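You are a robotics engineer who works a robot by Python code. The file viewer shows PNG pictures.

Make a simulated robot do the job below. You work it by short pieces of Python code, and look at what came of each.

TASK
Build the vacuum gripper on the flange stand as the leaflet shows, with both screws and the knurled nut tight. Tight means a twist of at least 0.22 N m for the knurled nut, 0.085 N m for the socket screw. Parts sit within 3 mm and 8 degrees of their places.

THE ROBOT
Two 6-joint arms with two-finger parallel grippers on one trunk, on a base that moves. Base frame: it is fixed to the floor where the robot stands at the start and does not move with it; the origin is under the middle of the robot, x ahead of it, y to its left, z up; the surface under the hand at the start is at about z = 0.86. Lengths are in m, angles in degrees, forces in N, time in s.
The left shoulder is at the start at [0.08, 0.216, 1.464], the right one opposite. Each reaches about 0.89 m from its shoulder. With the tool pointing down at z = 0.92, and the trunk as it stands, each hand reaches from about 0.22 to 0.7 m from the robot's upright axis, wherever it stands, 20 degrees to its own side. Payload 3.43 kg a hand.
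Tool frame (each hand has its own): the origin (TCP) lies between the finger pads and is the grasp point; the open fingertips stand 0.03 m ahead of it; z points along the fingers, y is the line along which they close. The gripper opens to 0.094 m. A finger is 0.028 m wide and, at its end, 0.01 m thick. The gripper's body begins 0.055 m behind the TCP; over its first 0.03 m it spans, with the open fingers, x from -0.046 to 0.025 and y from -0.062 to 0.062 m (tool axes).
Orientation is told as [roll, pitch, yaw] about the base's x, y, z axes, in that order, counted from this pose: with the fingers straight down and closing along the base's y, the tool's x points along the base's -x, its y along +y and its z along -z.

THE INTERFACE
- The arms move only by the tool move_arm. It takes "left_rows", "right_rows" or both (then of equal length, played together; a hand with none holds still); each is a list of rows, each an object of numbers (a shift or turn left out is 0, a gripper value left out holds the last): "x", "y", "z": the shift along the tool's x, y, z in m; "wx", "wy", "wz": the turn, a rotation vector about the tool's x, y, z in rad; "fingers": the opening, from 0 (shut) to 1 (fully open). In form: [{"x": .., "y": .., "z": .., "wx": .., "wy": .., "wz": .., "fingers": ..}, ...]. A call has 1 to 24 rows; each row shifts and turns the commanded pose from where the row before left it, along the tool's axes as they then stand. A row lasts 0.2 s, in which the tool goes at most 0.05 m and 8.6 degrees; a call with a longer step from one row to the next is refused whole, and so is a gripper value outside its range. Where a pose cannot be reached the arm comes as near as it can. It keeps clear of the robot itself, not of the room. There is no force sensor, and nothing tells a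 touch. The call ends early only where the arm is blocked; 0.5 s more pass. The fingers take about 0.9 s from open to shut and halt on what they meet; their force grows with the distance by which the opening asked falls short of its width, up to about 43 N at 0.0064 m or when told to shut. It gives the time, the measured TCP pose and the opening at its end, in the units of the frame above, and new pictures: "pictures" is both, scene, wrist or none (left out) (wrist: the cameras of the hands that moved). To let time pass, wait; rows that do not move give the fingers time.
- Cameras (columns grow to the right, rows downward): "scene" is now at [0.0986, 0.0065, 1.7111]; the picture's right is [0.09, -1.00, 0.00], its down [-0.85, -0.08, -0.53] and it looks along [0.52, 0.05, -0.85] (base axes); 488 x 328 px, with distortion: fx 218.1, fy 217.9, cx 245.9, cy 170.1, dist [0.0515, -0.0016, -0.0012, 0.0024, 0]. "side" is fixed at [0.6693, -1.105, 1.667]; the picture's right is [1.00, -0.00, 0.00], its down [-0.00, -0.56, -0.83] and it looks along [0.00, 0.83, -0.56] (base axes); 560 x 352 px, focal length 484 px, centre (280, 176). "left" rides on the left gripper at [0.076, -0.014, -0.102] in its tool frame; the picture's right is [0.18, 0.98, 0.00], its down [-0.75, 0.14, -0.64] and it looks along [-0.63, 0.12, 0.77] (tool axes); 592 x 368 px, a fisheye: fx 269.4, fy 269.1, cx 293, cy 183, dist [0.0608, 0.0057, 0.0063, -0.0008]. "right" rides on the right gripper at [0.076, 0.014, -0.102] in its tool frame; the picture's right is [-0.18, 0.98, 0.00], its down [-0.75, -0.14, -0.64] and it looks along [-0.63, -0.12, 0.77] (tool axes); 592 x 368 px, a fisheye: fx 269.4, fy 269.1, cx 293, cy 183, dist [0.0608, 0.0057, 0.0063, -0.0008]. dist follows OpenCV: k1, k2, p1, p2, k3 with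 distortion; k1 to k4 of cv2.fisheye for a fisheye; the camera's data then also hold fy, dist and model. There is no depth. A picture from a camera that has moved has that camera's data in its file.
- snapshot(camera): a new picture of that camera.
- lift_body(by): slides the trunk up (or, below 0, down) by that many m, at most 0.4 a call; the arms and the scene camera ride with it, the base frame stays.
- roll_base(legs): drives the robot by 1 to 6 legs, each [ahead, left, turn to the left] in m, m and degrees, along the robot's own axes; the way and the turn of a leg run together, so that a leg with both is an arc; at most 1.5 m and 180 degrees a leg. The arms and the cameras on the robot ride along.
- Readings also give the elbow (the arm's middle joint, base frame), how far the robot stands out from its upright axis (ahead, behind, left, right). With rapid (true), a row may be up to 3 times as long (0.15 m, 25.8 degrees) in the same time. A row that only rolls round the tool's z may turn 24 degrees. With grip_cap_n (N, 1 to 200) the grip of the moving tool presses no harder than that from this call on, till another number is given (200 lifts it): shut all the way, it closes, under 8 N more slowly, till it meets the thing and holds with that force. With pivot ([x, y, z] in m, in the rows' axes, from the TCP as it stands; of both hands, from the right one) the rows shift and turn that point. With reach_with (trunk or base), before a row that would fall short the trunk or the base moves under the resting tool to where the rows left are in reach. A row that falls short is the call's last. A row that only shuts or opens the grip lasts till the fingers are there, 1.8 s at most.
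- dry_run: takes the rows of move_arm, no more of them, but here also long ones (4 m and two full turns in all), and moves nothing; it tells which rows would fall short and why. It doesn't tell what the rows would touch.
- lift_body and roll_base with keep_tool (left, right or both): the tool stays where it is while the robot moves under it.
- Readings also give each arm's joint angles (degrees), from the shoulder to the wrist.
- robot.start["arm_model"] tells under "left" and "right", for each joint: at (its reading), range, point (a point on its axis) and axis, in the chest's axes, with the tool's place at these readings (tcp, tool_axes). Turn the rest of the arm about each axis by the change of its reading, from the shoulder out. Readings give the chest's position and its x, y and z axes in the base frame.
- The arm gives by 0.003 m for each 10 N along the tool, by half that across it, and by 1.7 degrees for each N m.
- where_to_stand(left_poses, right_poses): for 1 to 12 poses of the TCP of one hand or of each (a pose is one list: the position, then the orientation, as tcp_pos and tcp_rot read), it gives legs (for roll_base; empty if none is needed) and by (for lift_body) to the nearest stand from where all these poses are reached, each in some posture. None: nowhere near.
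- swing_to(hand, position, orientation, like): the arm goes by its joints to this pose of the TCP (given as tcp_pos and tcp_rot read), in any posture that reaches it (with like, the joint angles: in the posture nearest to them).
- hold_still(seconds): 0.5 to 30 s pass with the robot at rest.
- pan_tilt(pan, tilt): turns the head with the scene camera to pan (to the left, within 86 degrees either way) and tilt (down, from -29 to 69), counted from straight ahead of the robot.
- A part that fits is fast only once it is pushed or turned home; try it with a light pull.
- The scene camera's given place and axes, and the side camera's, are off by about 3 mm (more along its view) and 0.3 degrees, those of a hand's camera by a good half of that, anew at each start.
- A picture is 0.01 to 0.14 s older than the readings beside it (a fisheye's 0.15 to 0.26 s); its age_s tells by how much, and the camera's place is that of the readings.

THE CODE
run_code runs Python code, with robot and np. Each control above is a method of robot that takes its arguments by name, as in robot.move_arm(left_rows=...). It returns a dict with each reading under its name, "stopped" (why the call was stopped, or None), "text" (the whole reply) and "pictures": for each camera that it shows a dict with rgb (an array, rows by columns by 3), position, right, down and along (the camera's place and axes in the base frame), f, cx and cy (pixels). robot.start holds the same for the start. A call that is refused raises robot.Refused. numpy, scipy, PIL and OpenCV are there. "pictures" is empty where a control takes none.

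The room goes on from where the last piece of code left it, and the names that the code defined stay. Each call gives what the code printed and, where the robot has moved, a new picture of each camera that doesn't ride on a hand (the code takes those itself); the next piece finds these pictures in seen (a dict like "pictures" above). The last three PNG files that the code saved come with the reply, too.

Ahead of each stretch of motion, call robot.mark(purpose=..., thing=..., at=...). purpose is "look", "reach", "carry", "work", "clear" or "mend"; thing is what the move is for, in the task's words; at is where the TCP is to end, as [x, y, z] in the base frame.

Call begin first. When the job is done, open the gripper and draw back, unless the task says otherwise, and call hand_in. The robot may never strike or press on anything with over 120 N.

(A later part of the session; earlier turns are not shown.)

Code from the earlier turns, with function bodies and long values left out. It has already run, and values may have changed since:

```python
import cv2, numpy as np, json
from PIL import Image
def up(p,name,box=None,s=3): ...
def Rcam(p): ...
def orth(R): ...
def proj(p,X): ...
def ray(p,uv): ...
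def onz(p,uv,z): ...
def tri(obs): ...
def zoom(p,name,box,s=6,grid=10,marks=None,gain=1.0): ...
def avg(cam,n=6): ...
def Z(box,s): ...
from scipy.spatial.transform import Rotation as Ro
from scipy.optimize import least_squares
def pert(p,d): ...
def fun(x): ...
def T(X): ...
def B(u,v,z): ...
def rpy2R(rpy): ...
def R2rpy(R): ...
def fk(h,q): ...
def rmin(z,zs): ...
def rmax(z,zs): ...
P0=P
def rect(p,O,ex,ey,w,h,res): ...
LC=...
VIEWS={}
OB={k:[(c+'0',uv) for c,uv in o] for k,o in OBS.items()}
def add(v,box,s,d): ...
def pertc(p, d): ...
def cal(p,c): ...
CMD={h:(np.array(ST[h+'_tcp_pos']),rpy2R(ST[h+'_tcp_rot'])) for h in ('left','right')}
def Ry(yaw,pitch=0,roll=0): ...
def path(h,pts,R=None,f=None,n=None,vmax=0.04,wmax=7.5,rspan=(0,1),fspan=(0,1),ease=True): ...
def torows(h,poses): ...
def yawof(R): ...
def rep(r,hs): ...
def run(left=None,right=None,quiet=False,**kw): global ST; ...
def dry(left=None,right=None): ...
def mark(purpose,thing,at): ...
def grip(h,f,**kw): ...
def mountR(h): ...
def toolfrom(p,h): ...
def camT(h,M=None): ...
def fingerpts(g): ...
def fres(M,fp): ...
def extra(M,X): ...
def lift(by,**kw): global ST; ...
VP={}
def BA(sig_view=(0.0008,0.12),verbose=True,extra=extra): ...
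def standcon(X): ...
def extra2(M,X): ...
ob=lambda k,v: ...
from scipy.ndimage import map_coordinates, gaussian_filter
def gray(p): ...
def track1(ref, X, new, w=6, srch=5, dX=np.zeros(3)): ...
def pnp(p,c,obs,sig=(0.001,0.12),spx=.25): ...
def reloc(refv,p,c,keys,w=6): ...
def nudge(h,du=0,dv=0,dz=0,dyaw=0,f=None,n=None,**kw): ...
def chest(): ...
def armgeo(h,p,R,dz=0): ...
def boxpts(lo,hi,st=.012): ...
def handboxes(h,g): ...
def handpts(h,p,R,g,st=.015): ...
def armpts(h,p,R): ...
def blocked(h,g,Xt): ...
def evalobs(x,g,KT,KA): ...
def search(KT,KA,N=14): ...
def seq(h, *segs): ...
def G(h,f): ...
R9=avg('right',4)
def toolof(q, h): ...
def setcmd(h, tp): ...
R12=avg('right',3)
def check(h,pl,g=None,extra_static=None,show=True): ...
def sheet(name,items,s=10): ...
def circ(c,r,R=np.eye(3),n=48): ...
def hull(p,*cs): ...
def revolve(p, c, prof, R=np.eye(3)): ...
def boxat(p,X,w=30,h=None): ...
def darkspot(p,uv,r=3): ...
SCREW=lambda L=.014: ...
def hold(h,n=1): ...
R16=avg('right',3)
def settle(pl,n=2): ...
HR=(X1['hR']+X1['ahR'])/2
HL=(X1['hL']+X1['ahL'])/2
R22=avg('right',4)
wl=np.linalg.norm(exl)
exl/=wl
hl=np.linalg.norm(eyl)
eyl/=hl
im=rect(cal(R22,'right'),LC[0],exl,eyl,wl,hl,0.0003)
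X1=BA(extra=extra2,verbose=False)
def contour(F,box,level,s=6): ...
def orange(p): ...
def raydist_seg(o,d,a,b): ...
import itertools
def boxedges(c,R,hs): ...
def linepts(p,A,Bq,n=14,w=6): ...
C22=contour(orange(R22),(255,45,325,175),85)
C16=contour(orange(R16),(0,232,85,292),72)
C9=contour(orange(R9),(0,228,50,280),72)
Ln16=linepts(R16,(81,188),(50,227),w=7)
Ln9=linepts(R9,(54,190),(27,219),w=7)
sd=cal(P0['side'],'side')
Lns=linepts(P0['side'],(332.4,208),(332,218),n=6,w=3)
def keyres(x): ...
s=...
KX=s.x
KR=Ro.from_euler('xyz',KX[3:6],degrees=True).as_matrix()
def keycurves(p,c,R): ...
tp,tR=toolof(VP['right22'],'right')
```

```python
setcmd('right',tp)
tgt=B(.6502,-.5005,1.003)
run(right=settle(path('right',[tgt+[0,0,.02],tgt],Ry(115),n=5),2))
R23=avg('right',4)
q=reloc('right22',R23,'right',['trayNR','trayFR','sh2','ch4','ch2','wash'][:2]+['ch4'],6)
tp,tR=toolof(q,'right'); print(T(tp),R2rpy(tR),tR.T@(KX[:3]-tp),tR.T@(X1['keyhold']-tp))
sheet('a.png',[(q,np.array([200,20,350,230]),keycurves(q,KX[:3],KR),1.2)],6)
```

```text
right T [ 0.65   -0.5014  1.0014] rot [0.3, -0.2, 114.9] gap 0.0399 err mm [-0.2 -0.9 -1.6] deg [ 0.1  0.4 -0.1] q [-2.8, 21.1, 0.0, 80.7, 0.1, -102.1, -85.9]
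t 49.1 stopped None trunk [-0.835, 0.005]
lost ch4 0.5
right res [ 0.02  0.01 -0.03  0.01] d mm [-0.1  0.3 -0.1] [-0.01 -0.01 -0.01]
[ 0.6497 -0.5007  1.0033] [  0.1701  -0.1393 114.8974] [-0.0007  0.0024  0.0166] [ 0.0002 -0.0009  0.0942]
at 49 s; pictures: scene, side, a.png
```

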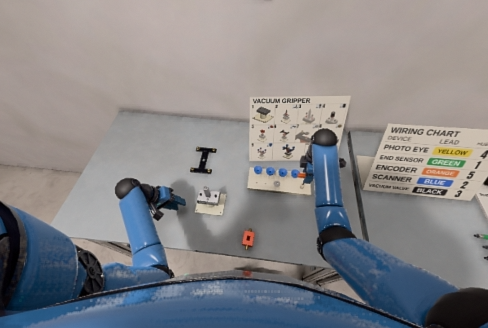

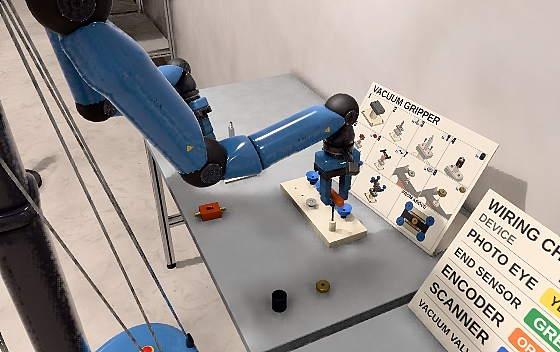

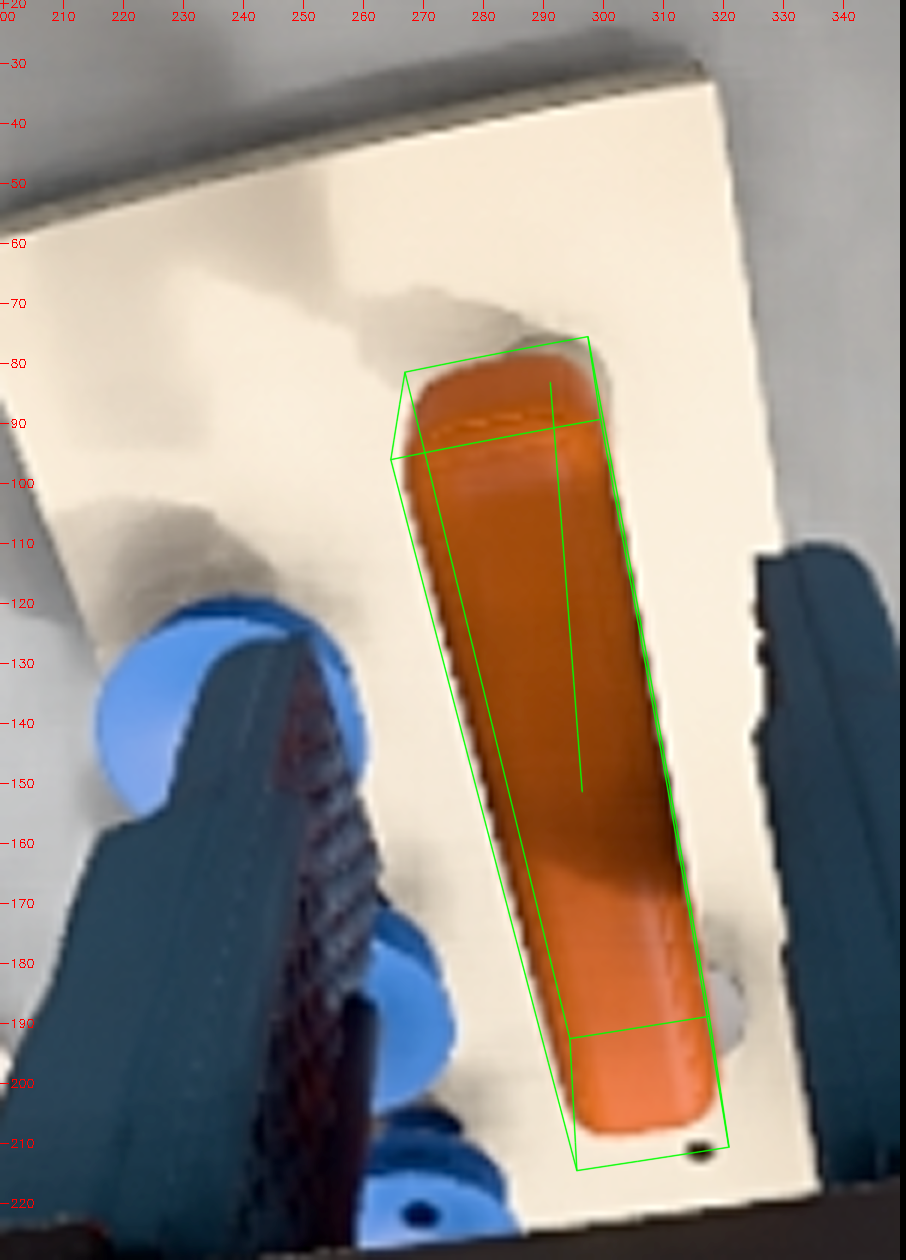

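```python
setcmd('right',tp); KEYHOME=(tp.copy(),CMD['right'][1].copy())
grip('right',0.0,grip_cap_n=25)
R24=avg('right',3)
mark('carry','T-handle hex key',np.r_[HR[:2],1.075])
run(right=settle(path('right',[tp+[0,0,.058]],n=6),1))
R25=avg('right',4); S25=avg('side',6); L25=avg('left',4)
sheet('a.png',[(R24,np.array([240,50,350,230]),[],1.2),(R25,np.array([240,50,350,230]),[],1.2)],6)
zoom(S25,'b.png',(305,150,365,240),12,10)
up(L25,'c.png',(0,0,200,150),6)
```

```text
right T [ 0.65   -0.5013  1.0019] rot [-0.1, -0.1, 114.9] gap 0.015 err mm [ 0.3 -0.6 -1.4] deg [ 0.1 -0.  -0.1] q [-2.8, 20.9, 0.0, 81.1, 0.1, -101.9, -85.9]
t 50.6 stopped None trunk [-0.835, 0.005]
right T [ 0.6496 -0.4998  1.0607] rot [-0.1, -0.1, 114.9] gap 0.015 err mm [-0.1  0.8 -0.6] deg [ 0.1 -0.  -0.1] q [-2.9, 22.5, 0.0, 89.2, 0.1, -111.5, -85.8]
t 52.1 stopped None trunk [-0.835, 0.005]
at 52 s; pictures: scene, side, a.png, b.png, c.png
```

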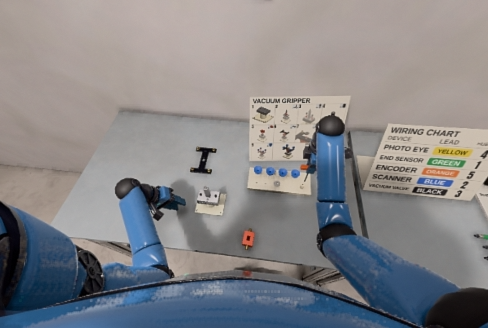

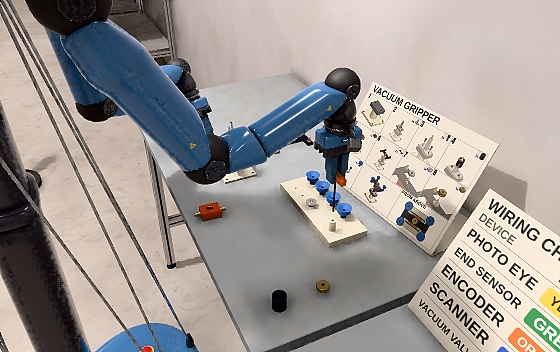

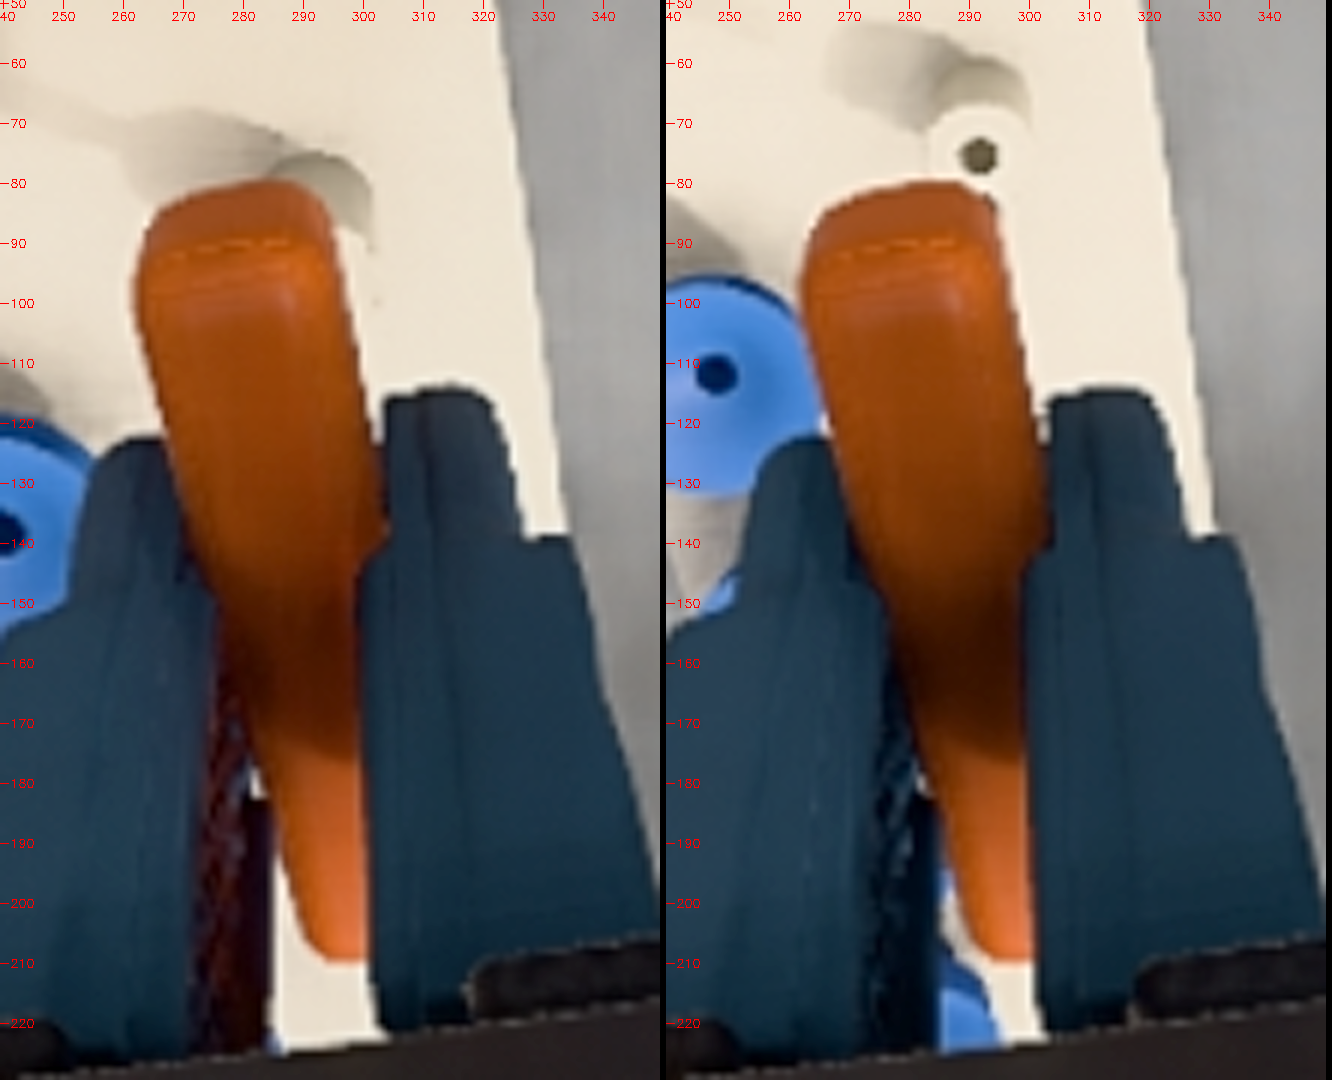

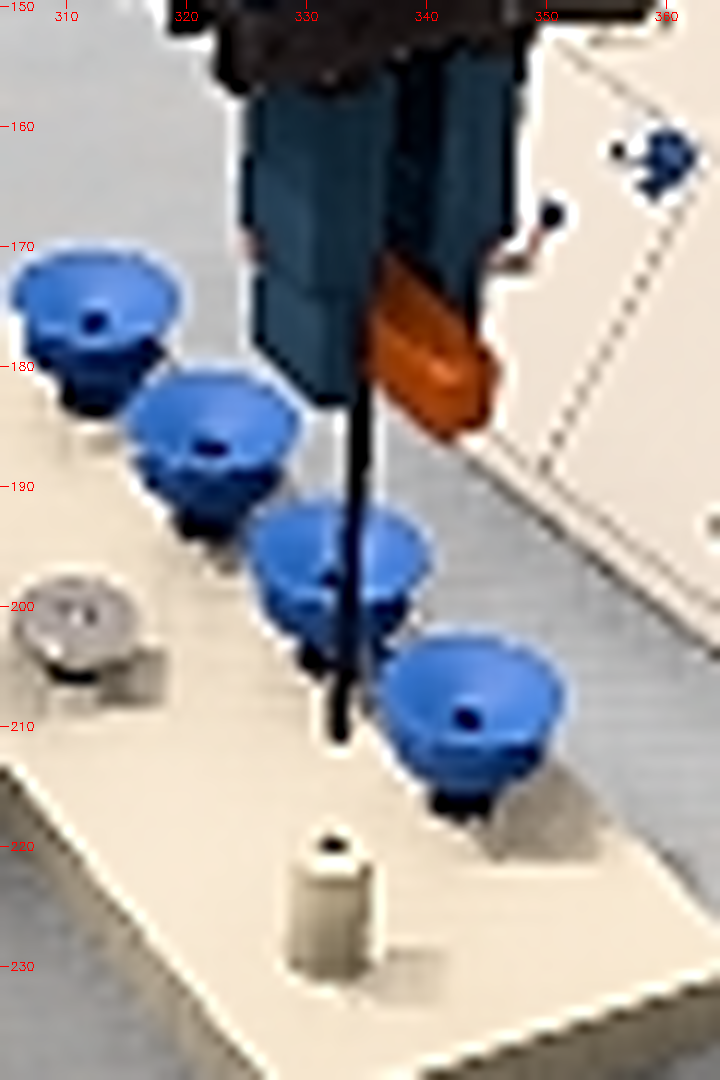

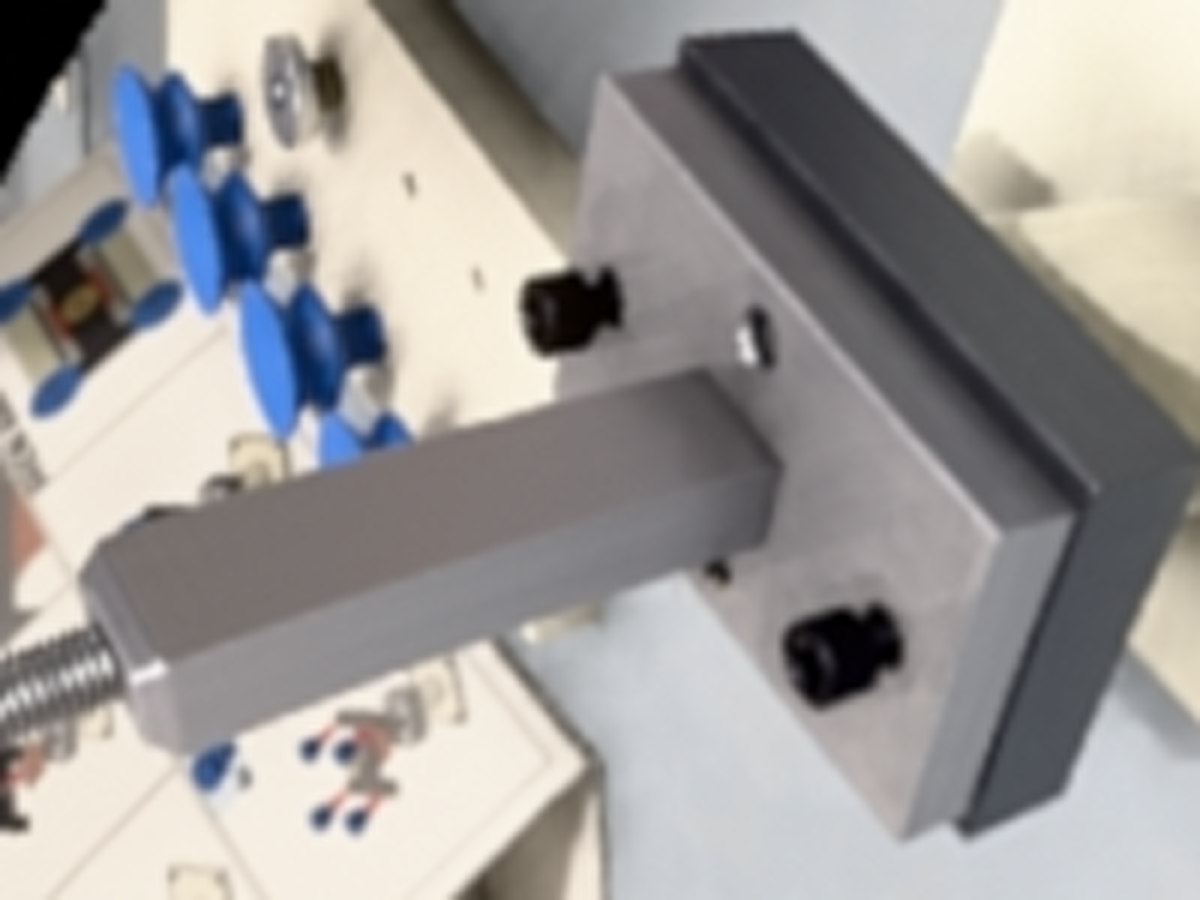

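```python
CTR=camT('right'); CTR['rgb']=R25['rgb']
sheet('a.png',[(CTR,np.array([275,62,310,97]),[],1.5),(CTR,np.array([275,62,310,97]),[proj(CTR,circ([0,0,.125],.0023)),proj(CTR,np.array([[0,0,z] for z in np.linspace(.09,.16,9)]))],1.5)],18)
for p,Ln,v in ((VP['right16'],Ln16,'16'),(VP['right9'],Ln9,'9')):
    d=ray(p,Ln[:,:2]); t=((KX[:2]-p['position'][:2])@d[:,:2].T)/(d[:,:2]**2).sum(1)
    Xs=p['position']+d*t[:,None]; e=np.cross(d,[0,0,1]); e/=np.linalg.norm(e,axis=1)[:,None]
    pxmm=np.linalg.norm(proj(p,Xs+e*.001)-proj(p,Xs),axis=1); print(v,np.round(Ln[:,2]/pxmm,2))
sd=cal(S25,'side'); tp25=KEYHOME[0]+[0,0,.058]
print([(L,proj(sd,tp25-[0,0,L])[0]) for L in (.115,.125,.135)],proj(sd,X1['keyhold']))
Ck=contour(orange(R25),(255,70,315,222),62); Ck=Ck[(Ck[:,1]<118)|((Ck[:,1]>192)&(Ck[:,0]<299))]
def kf(x):
    R=Ro.from_euler('xyz',x[3:6],degrees=True).as_matrix(); E=boxedges(x[:3],R,KX[6:9]-KX[9]); d=ray(CTR,Ck)
    return np.r_[(np.min([raydist_seg(CTR['position'],d,a,b) for a,b in E],0)-KX[9]-x[6])/.0003,x[1]/.0002,x[3:6]/.5,(x[2]-.0163)/.0007]
s=least_squares(kf,np.array([0,0,.016,0,0,0,0.]),x_scale=[1e-3]*3+[1]*3+[1e-3],loss='soft_l1'); print(s.x*[1000,1000,1000,1,1,1,1000],np.sqrt(np.mean(s.fun**2)))
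```

```text
16 [4.75 4.85 4.86 4.88 4.76 4.78 4.87 4.96 4.84 4.92 4.74 4.9  4.72 4.87]
9 [4.95 4.99 5.11 4.83 4.95 4.91 4.95 4.91 5.03 4.92 4.88 5.15 4.96 4.92]
[(0.115, array([332.8277, 208.2453])), (0.125, array([332.5928, 211.4937])), (0.135, array([332.3601, 214.7116]))] [[332.2023 220.0924]]
[ 0.2257 -0.0433 16.1935  0.2536 -0.5198  0.4484  0.0076] 0.541273872961357
at 52 s; pictures: a.png
```

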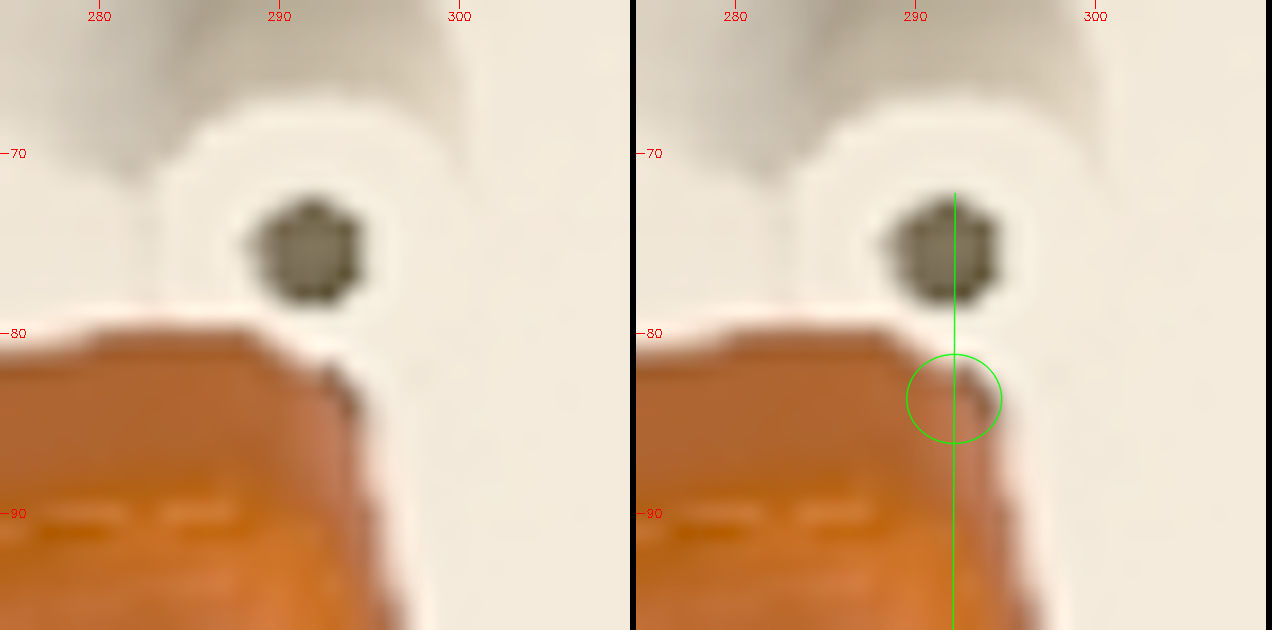

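```python
SR=np.r_[HR[:2],.9495]; SL=np.r_[HL[:2],.9495]
pl=path('right',[B(.61,-.36,1.075),B(.555,-.19,1.09),np.r_[HR[:2],1.09]],Ry(145),vmax=.045)
check('right',pl,g=.015,show=False); dry(right=pl)
run(right=settle(pl,2))
R26=avg('right',4); L26=avg('left',6)
up(R26,'right.png',None,2)
zoom(L26,'a.png',(0,25,115,105),12,10,gain=1.2)
```

```text
rows 12 min other hand 0.125 static 0.034; j6 max 115 D max 0.573
every row is in reach
right T [ 0.5391 -0.1397  1.0905] rot [0.0, 0.0, 144.9] gap 0.015 err mm [0.6 0.9 0.5] deg [ 0.  -0.  -0.1] q [-45.9, 32.9, 0.0, 77.6, 0.1, -110.4, -72.8]
t 55.0 stopped None trunk [-0.835, 0.005]
at 55 s; pictures: scene, side, right.png, a.png
```

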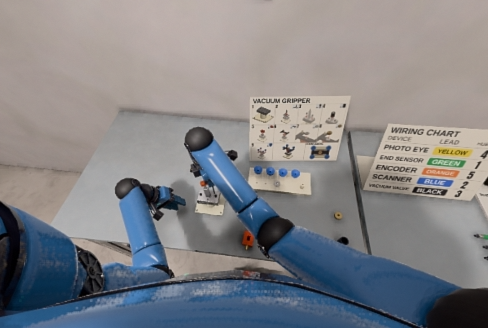

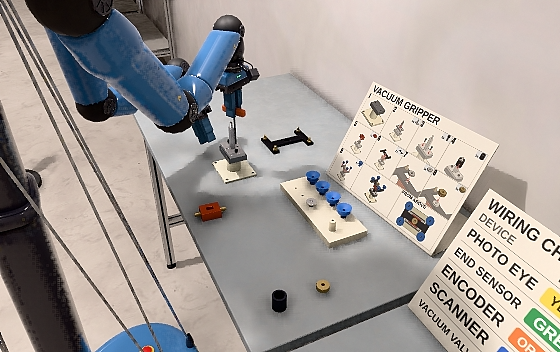

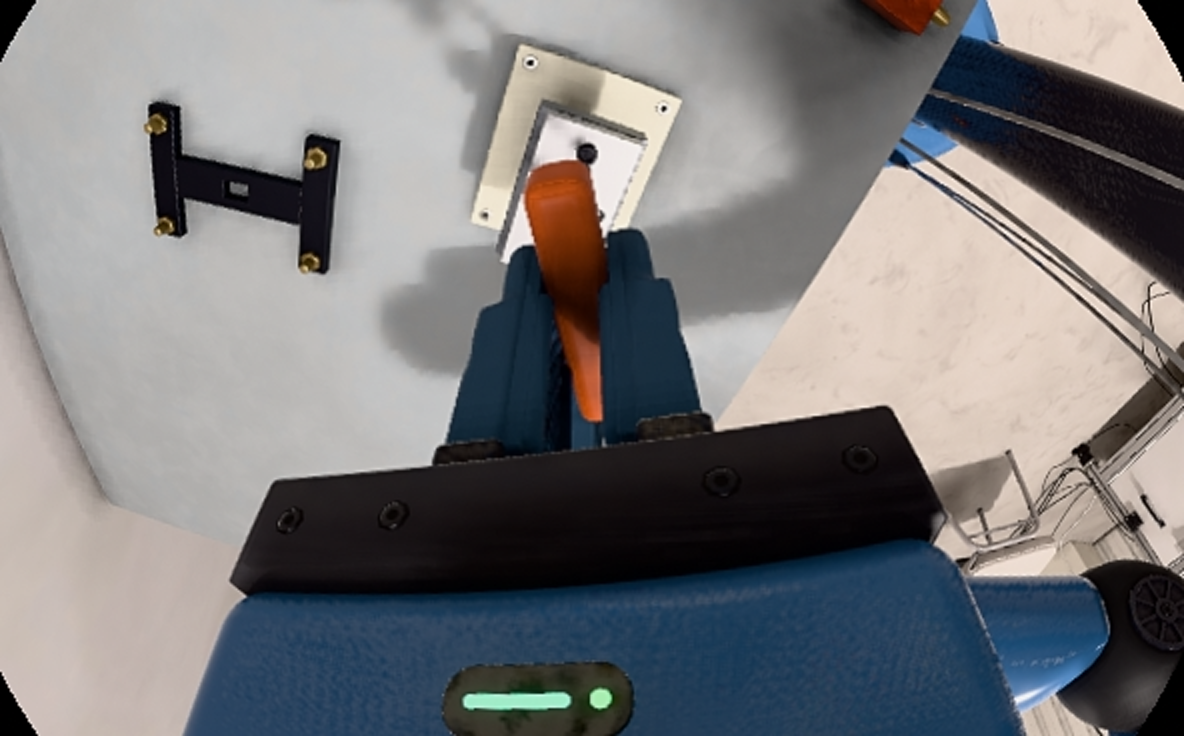

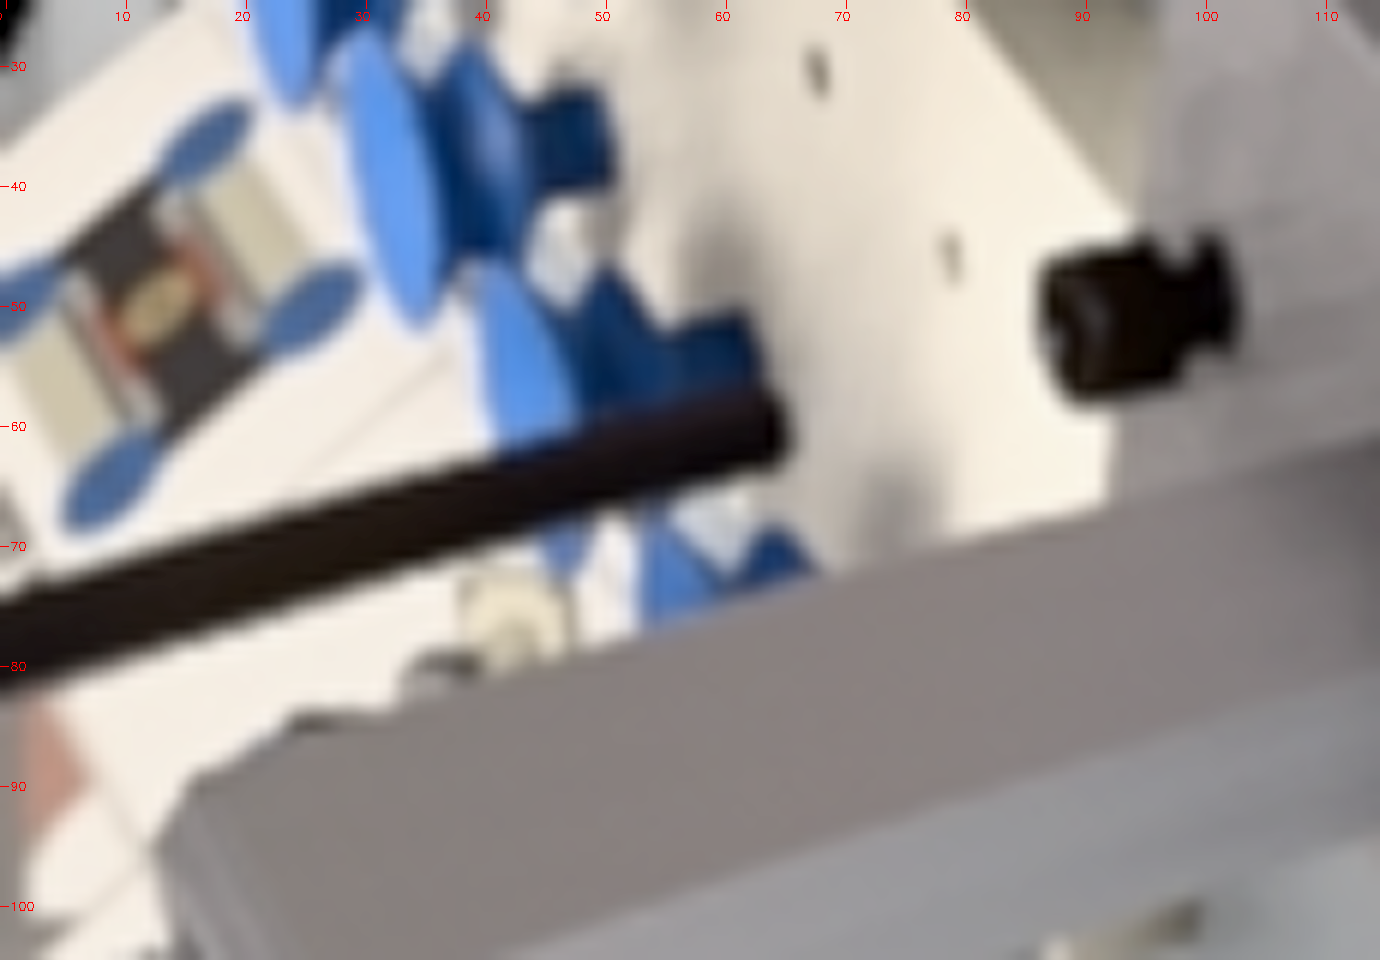

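```python
def prof(F,p,A,e,rng_,n=81):
    s=np.linspace(-rng_,rng_,n); uv=proj(p,A+s[:,None]*e); return s,map_coordinates(F,uv.T[::-1],order=3,mode='nearest')
def peak(s,g):
    i=int(np.clip(g.argmax(),1,len(g)-2)); a,b,c=g[i-1:i+2]; return s[i]+(s[1]-s[0])*.5*(a-c)/(a-2*b+c-1e-9),b
def lateral(p,A): e=np.cross([0,0,1],A-p['position']); return e/np.linalg.norm(e)
def rodmid(p,A,r,F=None,tol=.002):
    # offset across the line of sight of a dark upright rod near A, its width, edge strength
    F=p['rgb'][...,2].astype(np.float32) if F is None else F
    e=lateral(p,A); s,v=prof(F,p,A,e,r+tol+.001,121); g=np.gradient(v,s)/1000
    a,ga=peak(s,-g*(np.abs(s+r)<tol)); b,gb=peak(s,g*(np.abs(s-r)<tol)); return (a+b)/2,b-a,min(ga,gb)
def endz(p,A,sign,tol=.003):
    # height at which a dark rod ends along its axis (sign +1: its top)
    F=p['rgb'][...,2].astype(np.float32); s,v=prof(F,p,A,np.array([0,0,1.]),tol); return A[2]+peak(s,sign*np.gradient(v,s))[0]
def elev(p,A): d=p['position']-A; return d[2]/np.hypot(*d[:2])
def headL(p,S):
    zt=endz(p,S+[0,0,.0039*elev(p,S)],1,.004)-.0039*elev(p,S)
    m=np.array([rodmid(p,np.r_[S[:2],zt-d],.00425) for d in (.0015,.002,.0025,.003,.0035)])
    return np.median(m[:,0]),np.median(m[:,1]),zt
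def shankL(p,S,z0,z1):
    zs=np.linspace(z0,z1,25); m=np.array([rodmid(p,np.r_[S[:2],z],.0023,tol=.0028) for z in zs]); ok=(np.abs(m[:,1]-.0047)<.0007)&(m[:,2]>15)
    w=np.sqrt(m[ok,2]); c=np.polyfit(zs[ok]-z0,m[ok,0],1,w=w); return c[1],np.degrees(c[0]),np.median(m[ok,1]),ok.sum(),np.std(np.polyval(c,zs[ok]-z0)-m[ok,0])
LK=['bNL','bFL','uNL','uNR','tNR','aNR']
def locL(n=5,quiet=True):
    p=avg('left',n); obs=[]
    for k in LK:
        Xk=onz(VP['left9'],ob(k,'left9'),X1[k][2])[0]; uv,sc=track1(VP['left9'],Xk,cal(p,'left'),6,3)
        if sc>.85: obs.append((Xk,uv))
    return pnp(p,'left',obs)[0]
def locR(p,keys=('bNR','bFR','bFL','bNL'),show=True,more=()):
    q=cal(p,'right'); obs=[]; G_=gray(p)
    for k in keys:
        uv=proj(q,X1[k])[0]
        if not(6<uv[0]<585 and 6<uv[1]<230): continue
        d=darkspot(p,uv,2); ring=map_coordinates(G_,proj(q,circ(onz(q,d,X1[k][2])[0],.0075,n=16)).T[::-1],order=1); c=map_coordinates(G_,d[::-1,None],order=1)[0]
        if np.percentile(ring,20)>c+35 and np.percentile(ring,20)>90: obs.append((X1[k],d,k))
    q,res,d=pnp(p,'right',[o[:2] for o in obs]+list(more),sig=(.0008,.1),spx=.2)
    if show: print([o[2] for o in obs],res,np.round(d[:3]*1000,1),np.round(np.degrees(d[3:]),2))
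    return q
ql=reloc('left9',L26,'left',LK,6); qr=locR(R26)
tp,tR=toolof(qr,'right'); tip=tp+tR[:,2]*.125; print('tool',T(tp),R2rpy(tR),'axis at tip',T(tip))
eL=lateral(ql,SR); print('lateral dir',T(eL),'axis lateral',(tip-SR)@eL)
print('head R',headL(ql,SR),'head L',headL(ql,SL)); print('shank',shankL(ql,SR,.969,1.0))
print('tip z',endz(ql,np.r_[tip[:2],tip[2]-.001],-1)+.002*elev(ql,tip))
sheet('a.png',[(qr,np.array([272,56,312,96]),[],1.5),(qr,np.array([272,56,312,96]),revolve(qr,SR-[0,0,.021],SCREW(.016))[1:]+[proj(qr,circ(tip,.0023))],1.5)],16)
```

```text
lost aNR 0.78
left res [ 0.02 -0.02  0.12  0.04 -0.08 -0.09  0.03  0.02 -0.04  0.04] d mm [ 0.1 -0.4 -0.4] [ 0.01  0.05 -0.03]
['bNR', 'bFR', 'bFL'] [-0.11  0.16 -0.09 -0.03  0.37 -0.27] [ 0.9 -2.2  0.7] [0.13 0.1  0.05]
tool [ 0.5396 -0.1396  1.0895] [  0.0985   0.0376 144.9463] axis at tip [ 0.5394 -0.1397  0.9645]
lateral dir [ 0.7825  0.6227 -0.    ] axis lateral 0.0012560530059212449
head R (np.float64(0.00032020271305589895), np.float64(0.00899408169009008), np.float64(0.9505017320802848)) head L (np.float64(2.8963055313483733e-05), np.float64(0.009064174662806592), np.float64(0.9505957925403143))
shank (np.float64(0.001592420260858554), np.float64(0.21201999915992717), np.float64(0.004942786492099429), np.int64(21), np.float64(4.8675974003535395e-05))
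tip z 0.967238377754736
at 55 s; pictures: a.png
```

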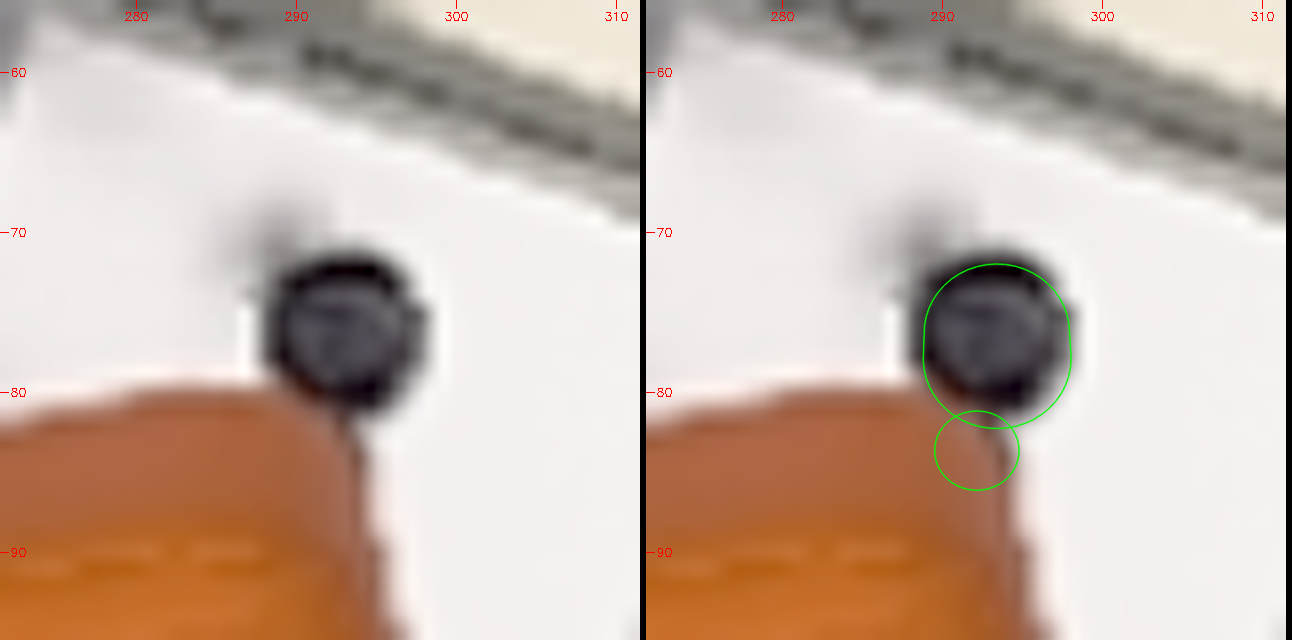

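```python
def roll(h,deg,step=24):
    # rows that only roll; deg is the change of yaw (below 0: clockwise from above)
    p,R=CMD[h]; n=int(np.ceil(abs(deg)/step-1e-9)); return [(p,R@Ro.from_euler('z',-deg*(i+1)/n,degrees=True).as_matrix(),None) for i in range(n)]
mark('work','socket screw',SR+[0,0,.12])
setcmd('right',tp)
pl=seq('right',lambda:nudge('right',-.0005,-.0011,-.004,n=1),lambda:roll('right',90,23.5),hold('right',2))
run(right=pl)
R27=avg('right',4); ql=locL(6); L27=ql; qr=locR(R27)
tp,tR=toolof(qr,'right'); tip=tp+tR[:,2]*.1225; print('tool',T(tp),R2rpy(tR),'axis at tip',T(tip))
print('axis lateral',(tip-SR)@eL)
print('head R',headL(ql,SR)); print('shank',shankL(ql,SR,.965,1.0))
print('tip z',endz(ql,np.r_[tip[:2],tip[2]-.001],-1)+.002*elev(ql,tip))
sheet('a.png',[(qr,np.array([272,56,312,96]),[],1.5),(qr,np.array([272,56,312,96]),revolve(qr,SR-[0,0,.0205],SCREW(.016))[1:]+[proj(qr,circ(tip,.0023))],1.5)],16)
up(R27,'right.png',None,2); zoom(L27,'c.png',(40,30,115,85),12,10,gain=1.2)
```

```text
right T [ 0.5389 -0.14    1.0864] rot [0.0, 0.0, -125.1] gap 0.015 err mm [-0.2  0.6  0.9] deg [ 0.  -0.  -0.1] q [-45.7, 32.5, 0.0, 77.4, 0.1, -109.9, -162.9]
t 56.7 stopped None trunk [-0.835, 0.005]
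['bFR'] [ 0.04 -0.01] [ 0.5 -0.1 -0.1] [0.01 0.04 0.02]
tool [ 0.5395 -0.14    1.086 ] [  -0.1441    0.0349 -125.2296] axis at tip [ 0.5394 -0.1397  0.9635]
axis lateral 0.0012468350791664258
head R (np.float64(0.000295545211816523), np.float64(0.009178373452310951), np.float64(0.9503837434697116))
shank (np.float64(0.0017699145791286175), np.float64(-0.5968339944742839), np.float64(0.004588142451471626), np.int64(24), np.float64(8.989939227585889e-05))
tip z 0.964906075081261
at 57 s; pictures: scene, side, a.png, right.png, c.png
```

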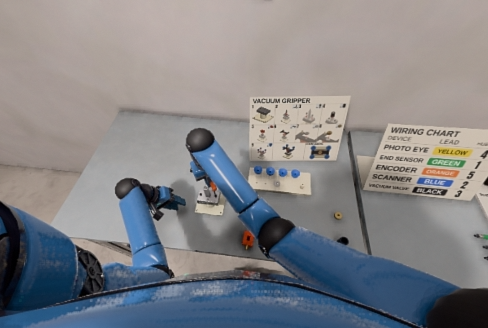

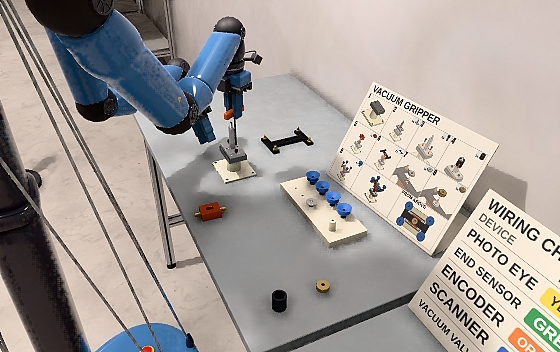

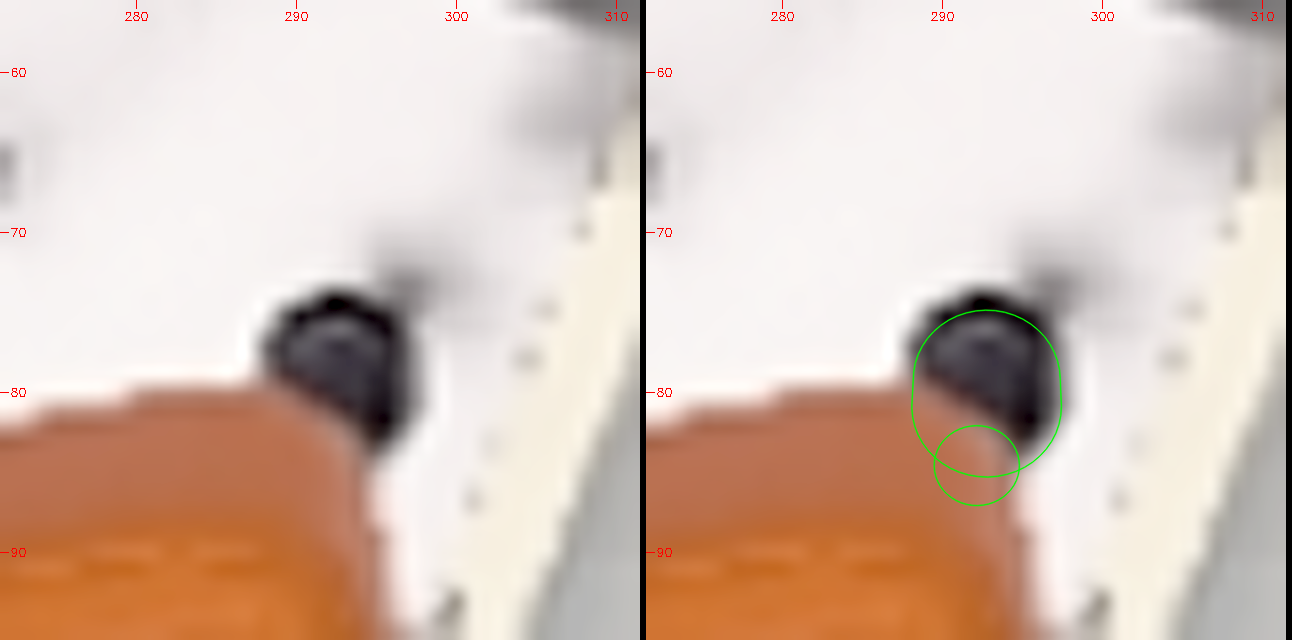

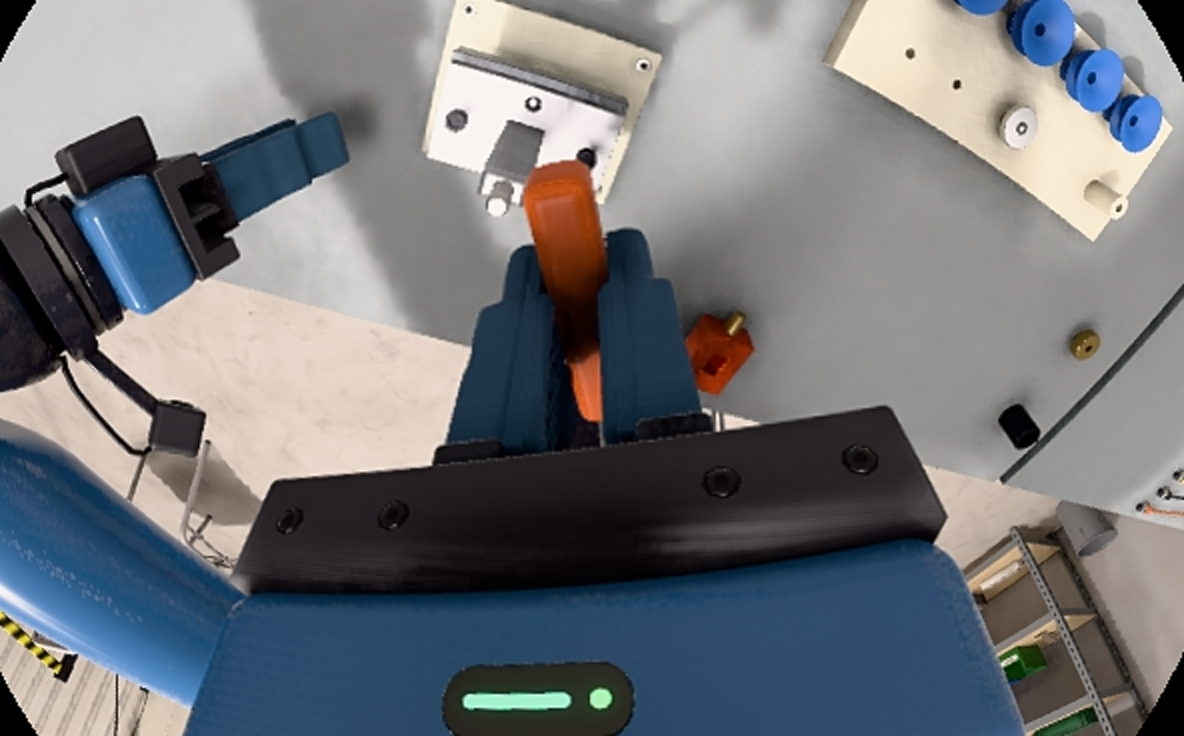

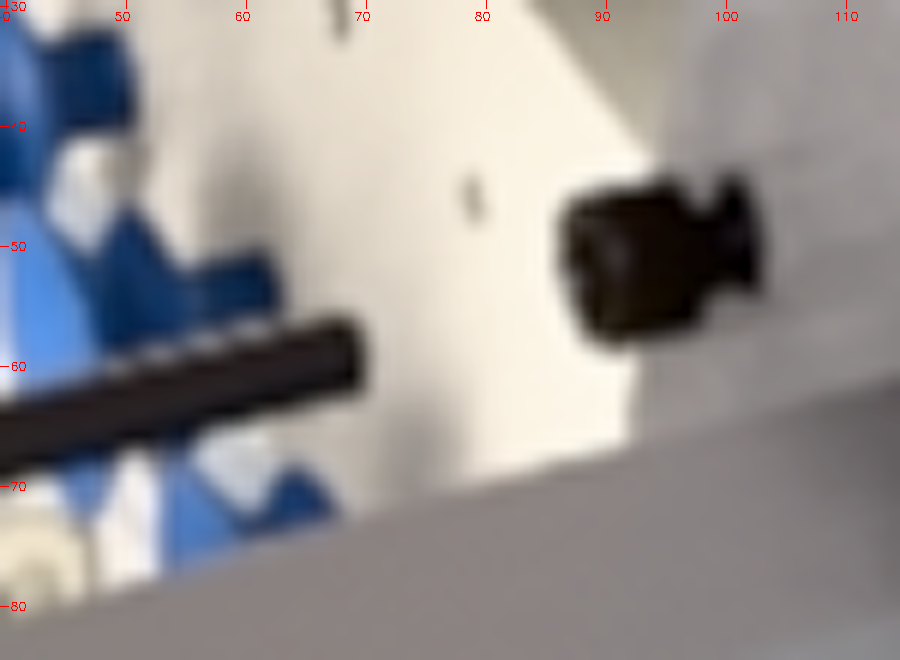

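```python
VIEWS['right27']=('right',R27)
zoom(R27,'a.png',(205,0,340,115),10,10,gain=1.0)
zoom(R27,'b.png',(400,0,592,235),6,10,gain=1.2)
```

```text
at 57 s; pictures: a.png, b.png
```

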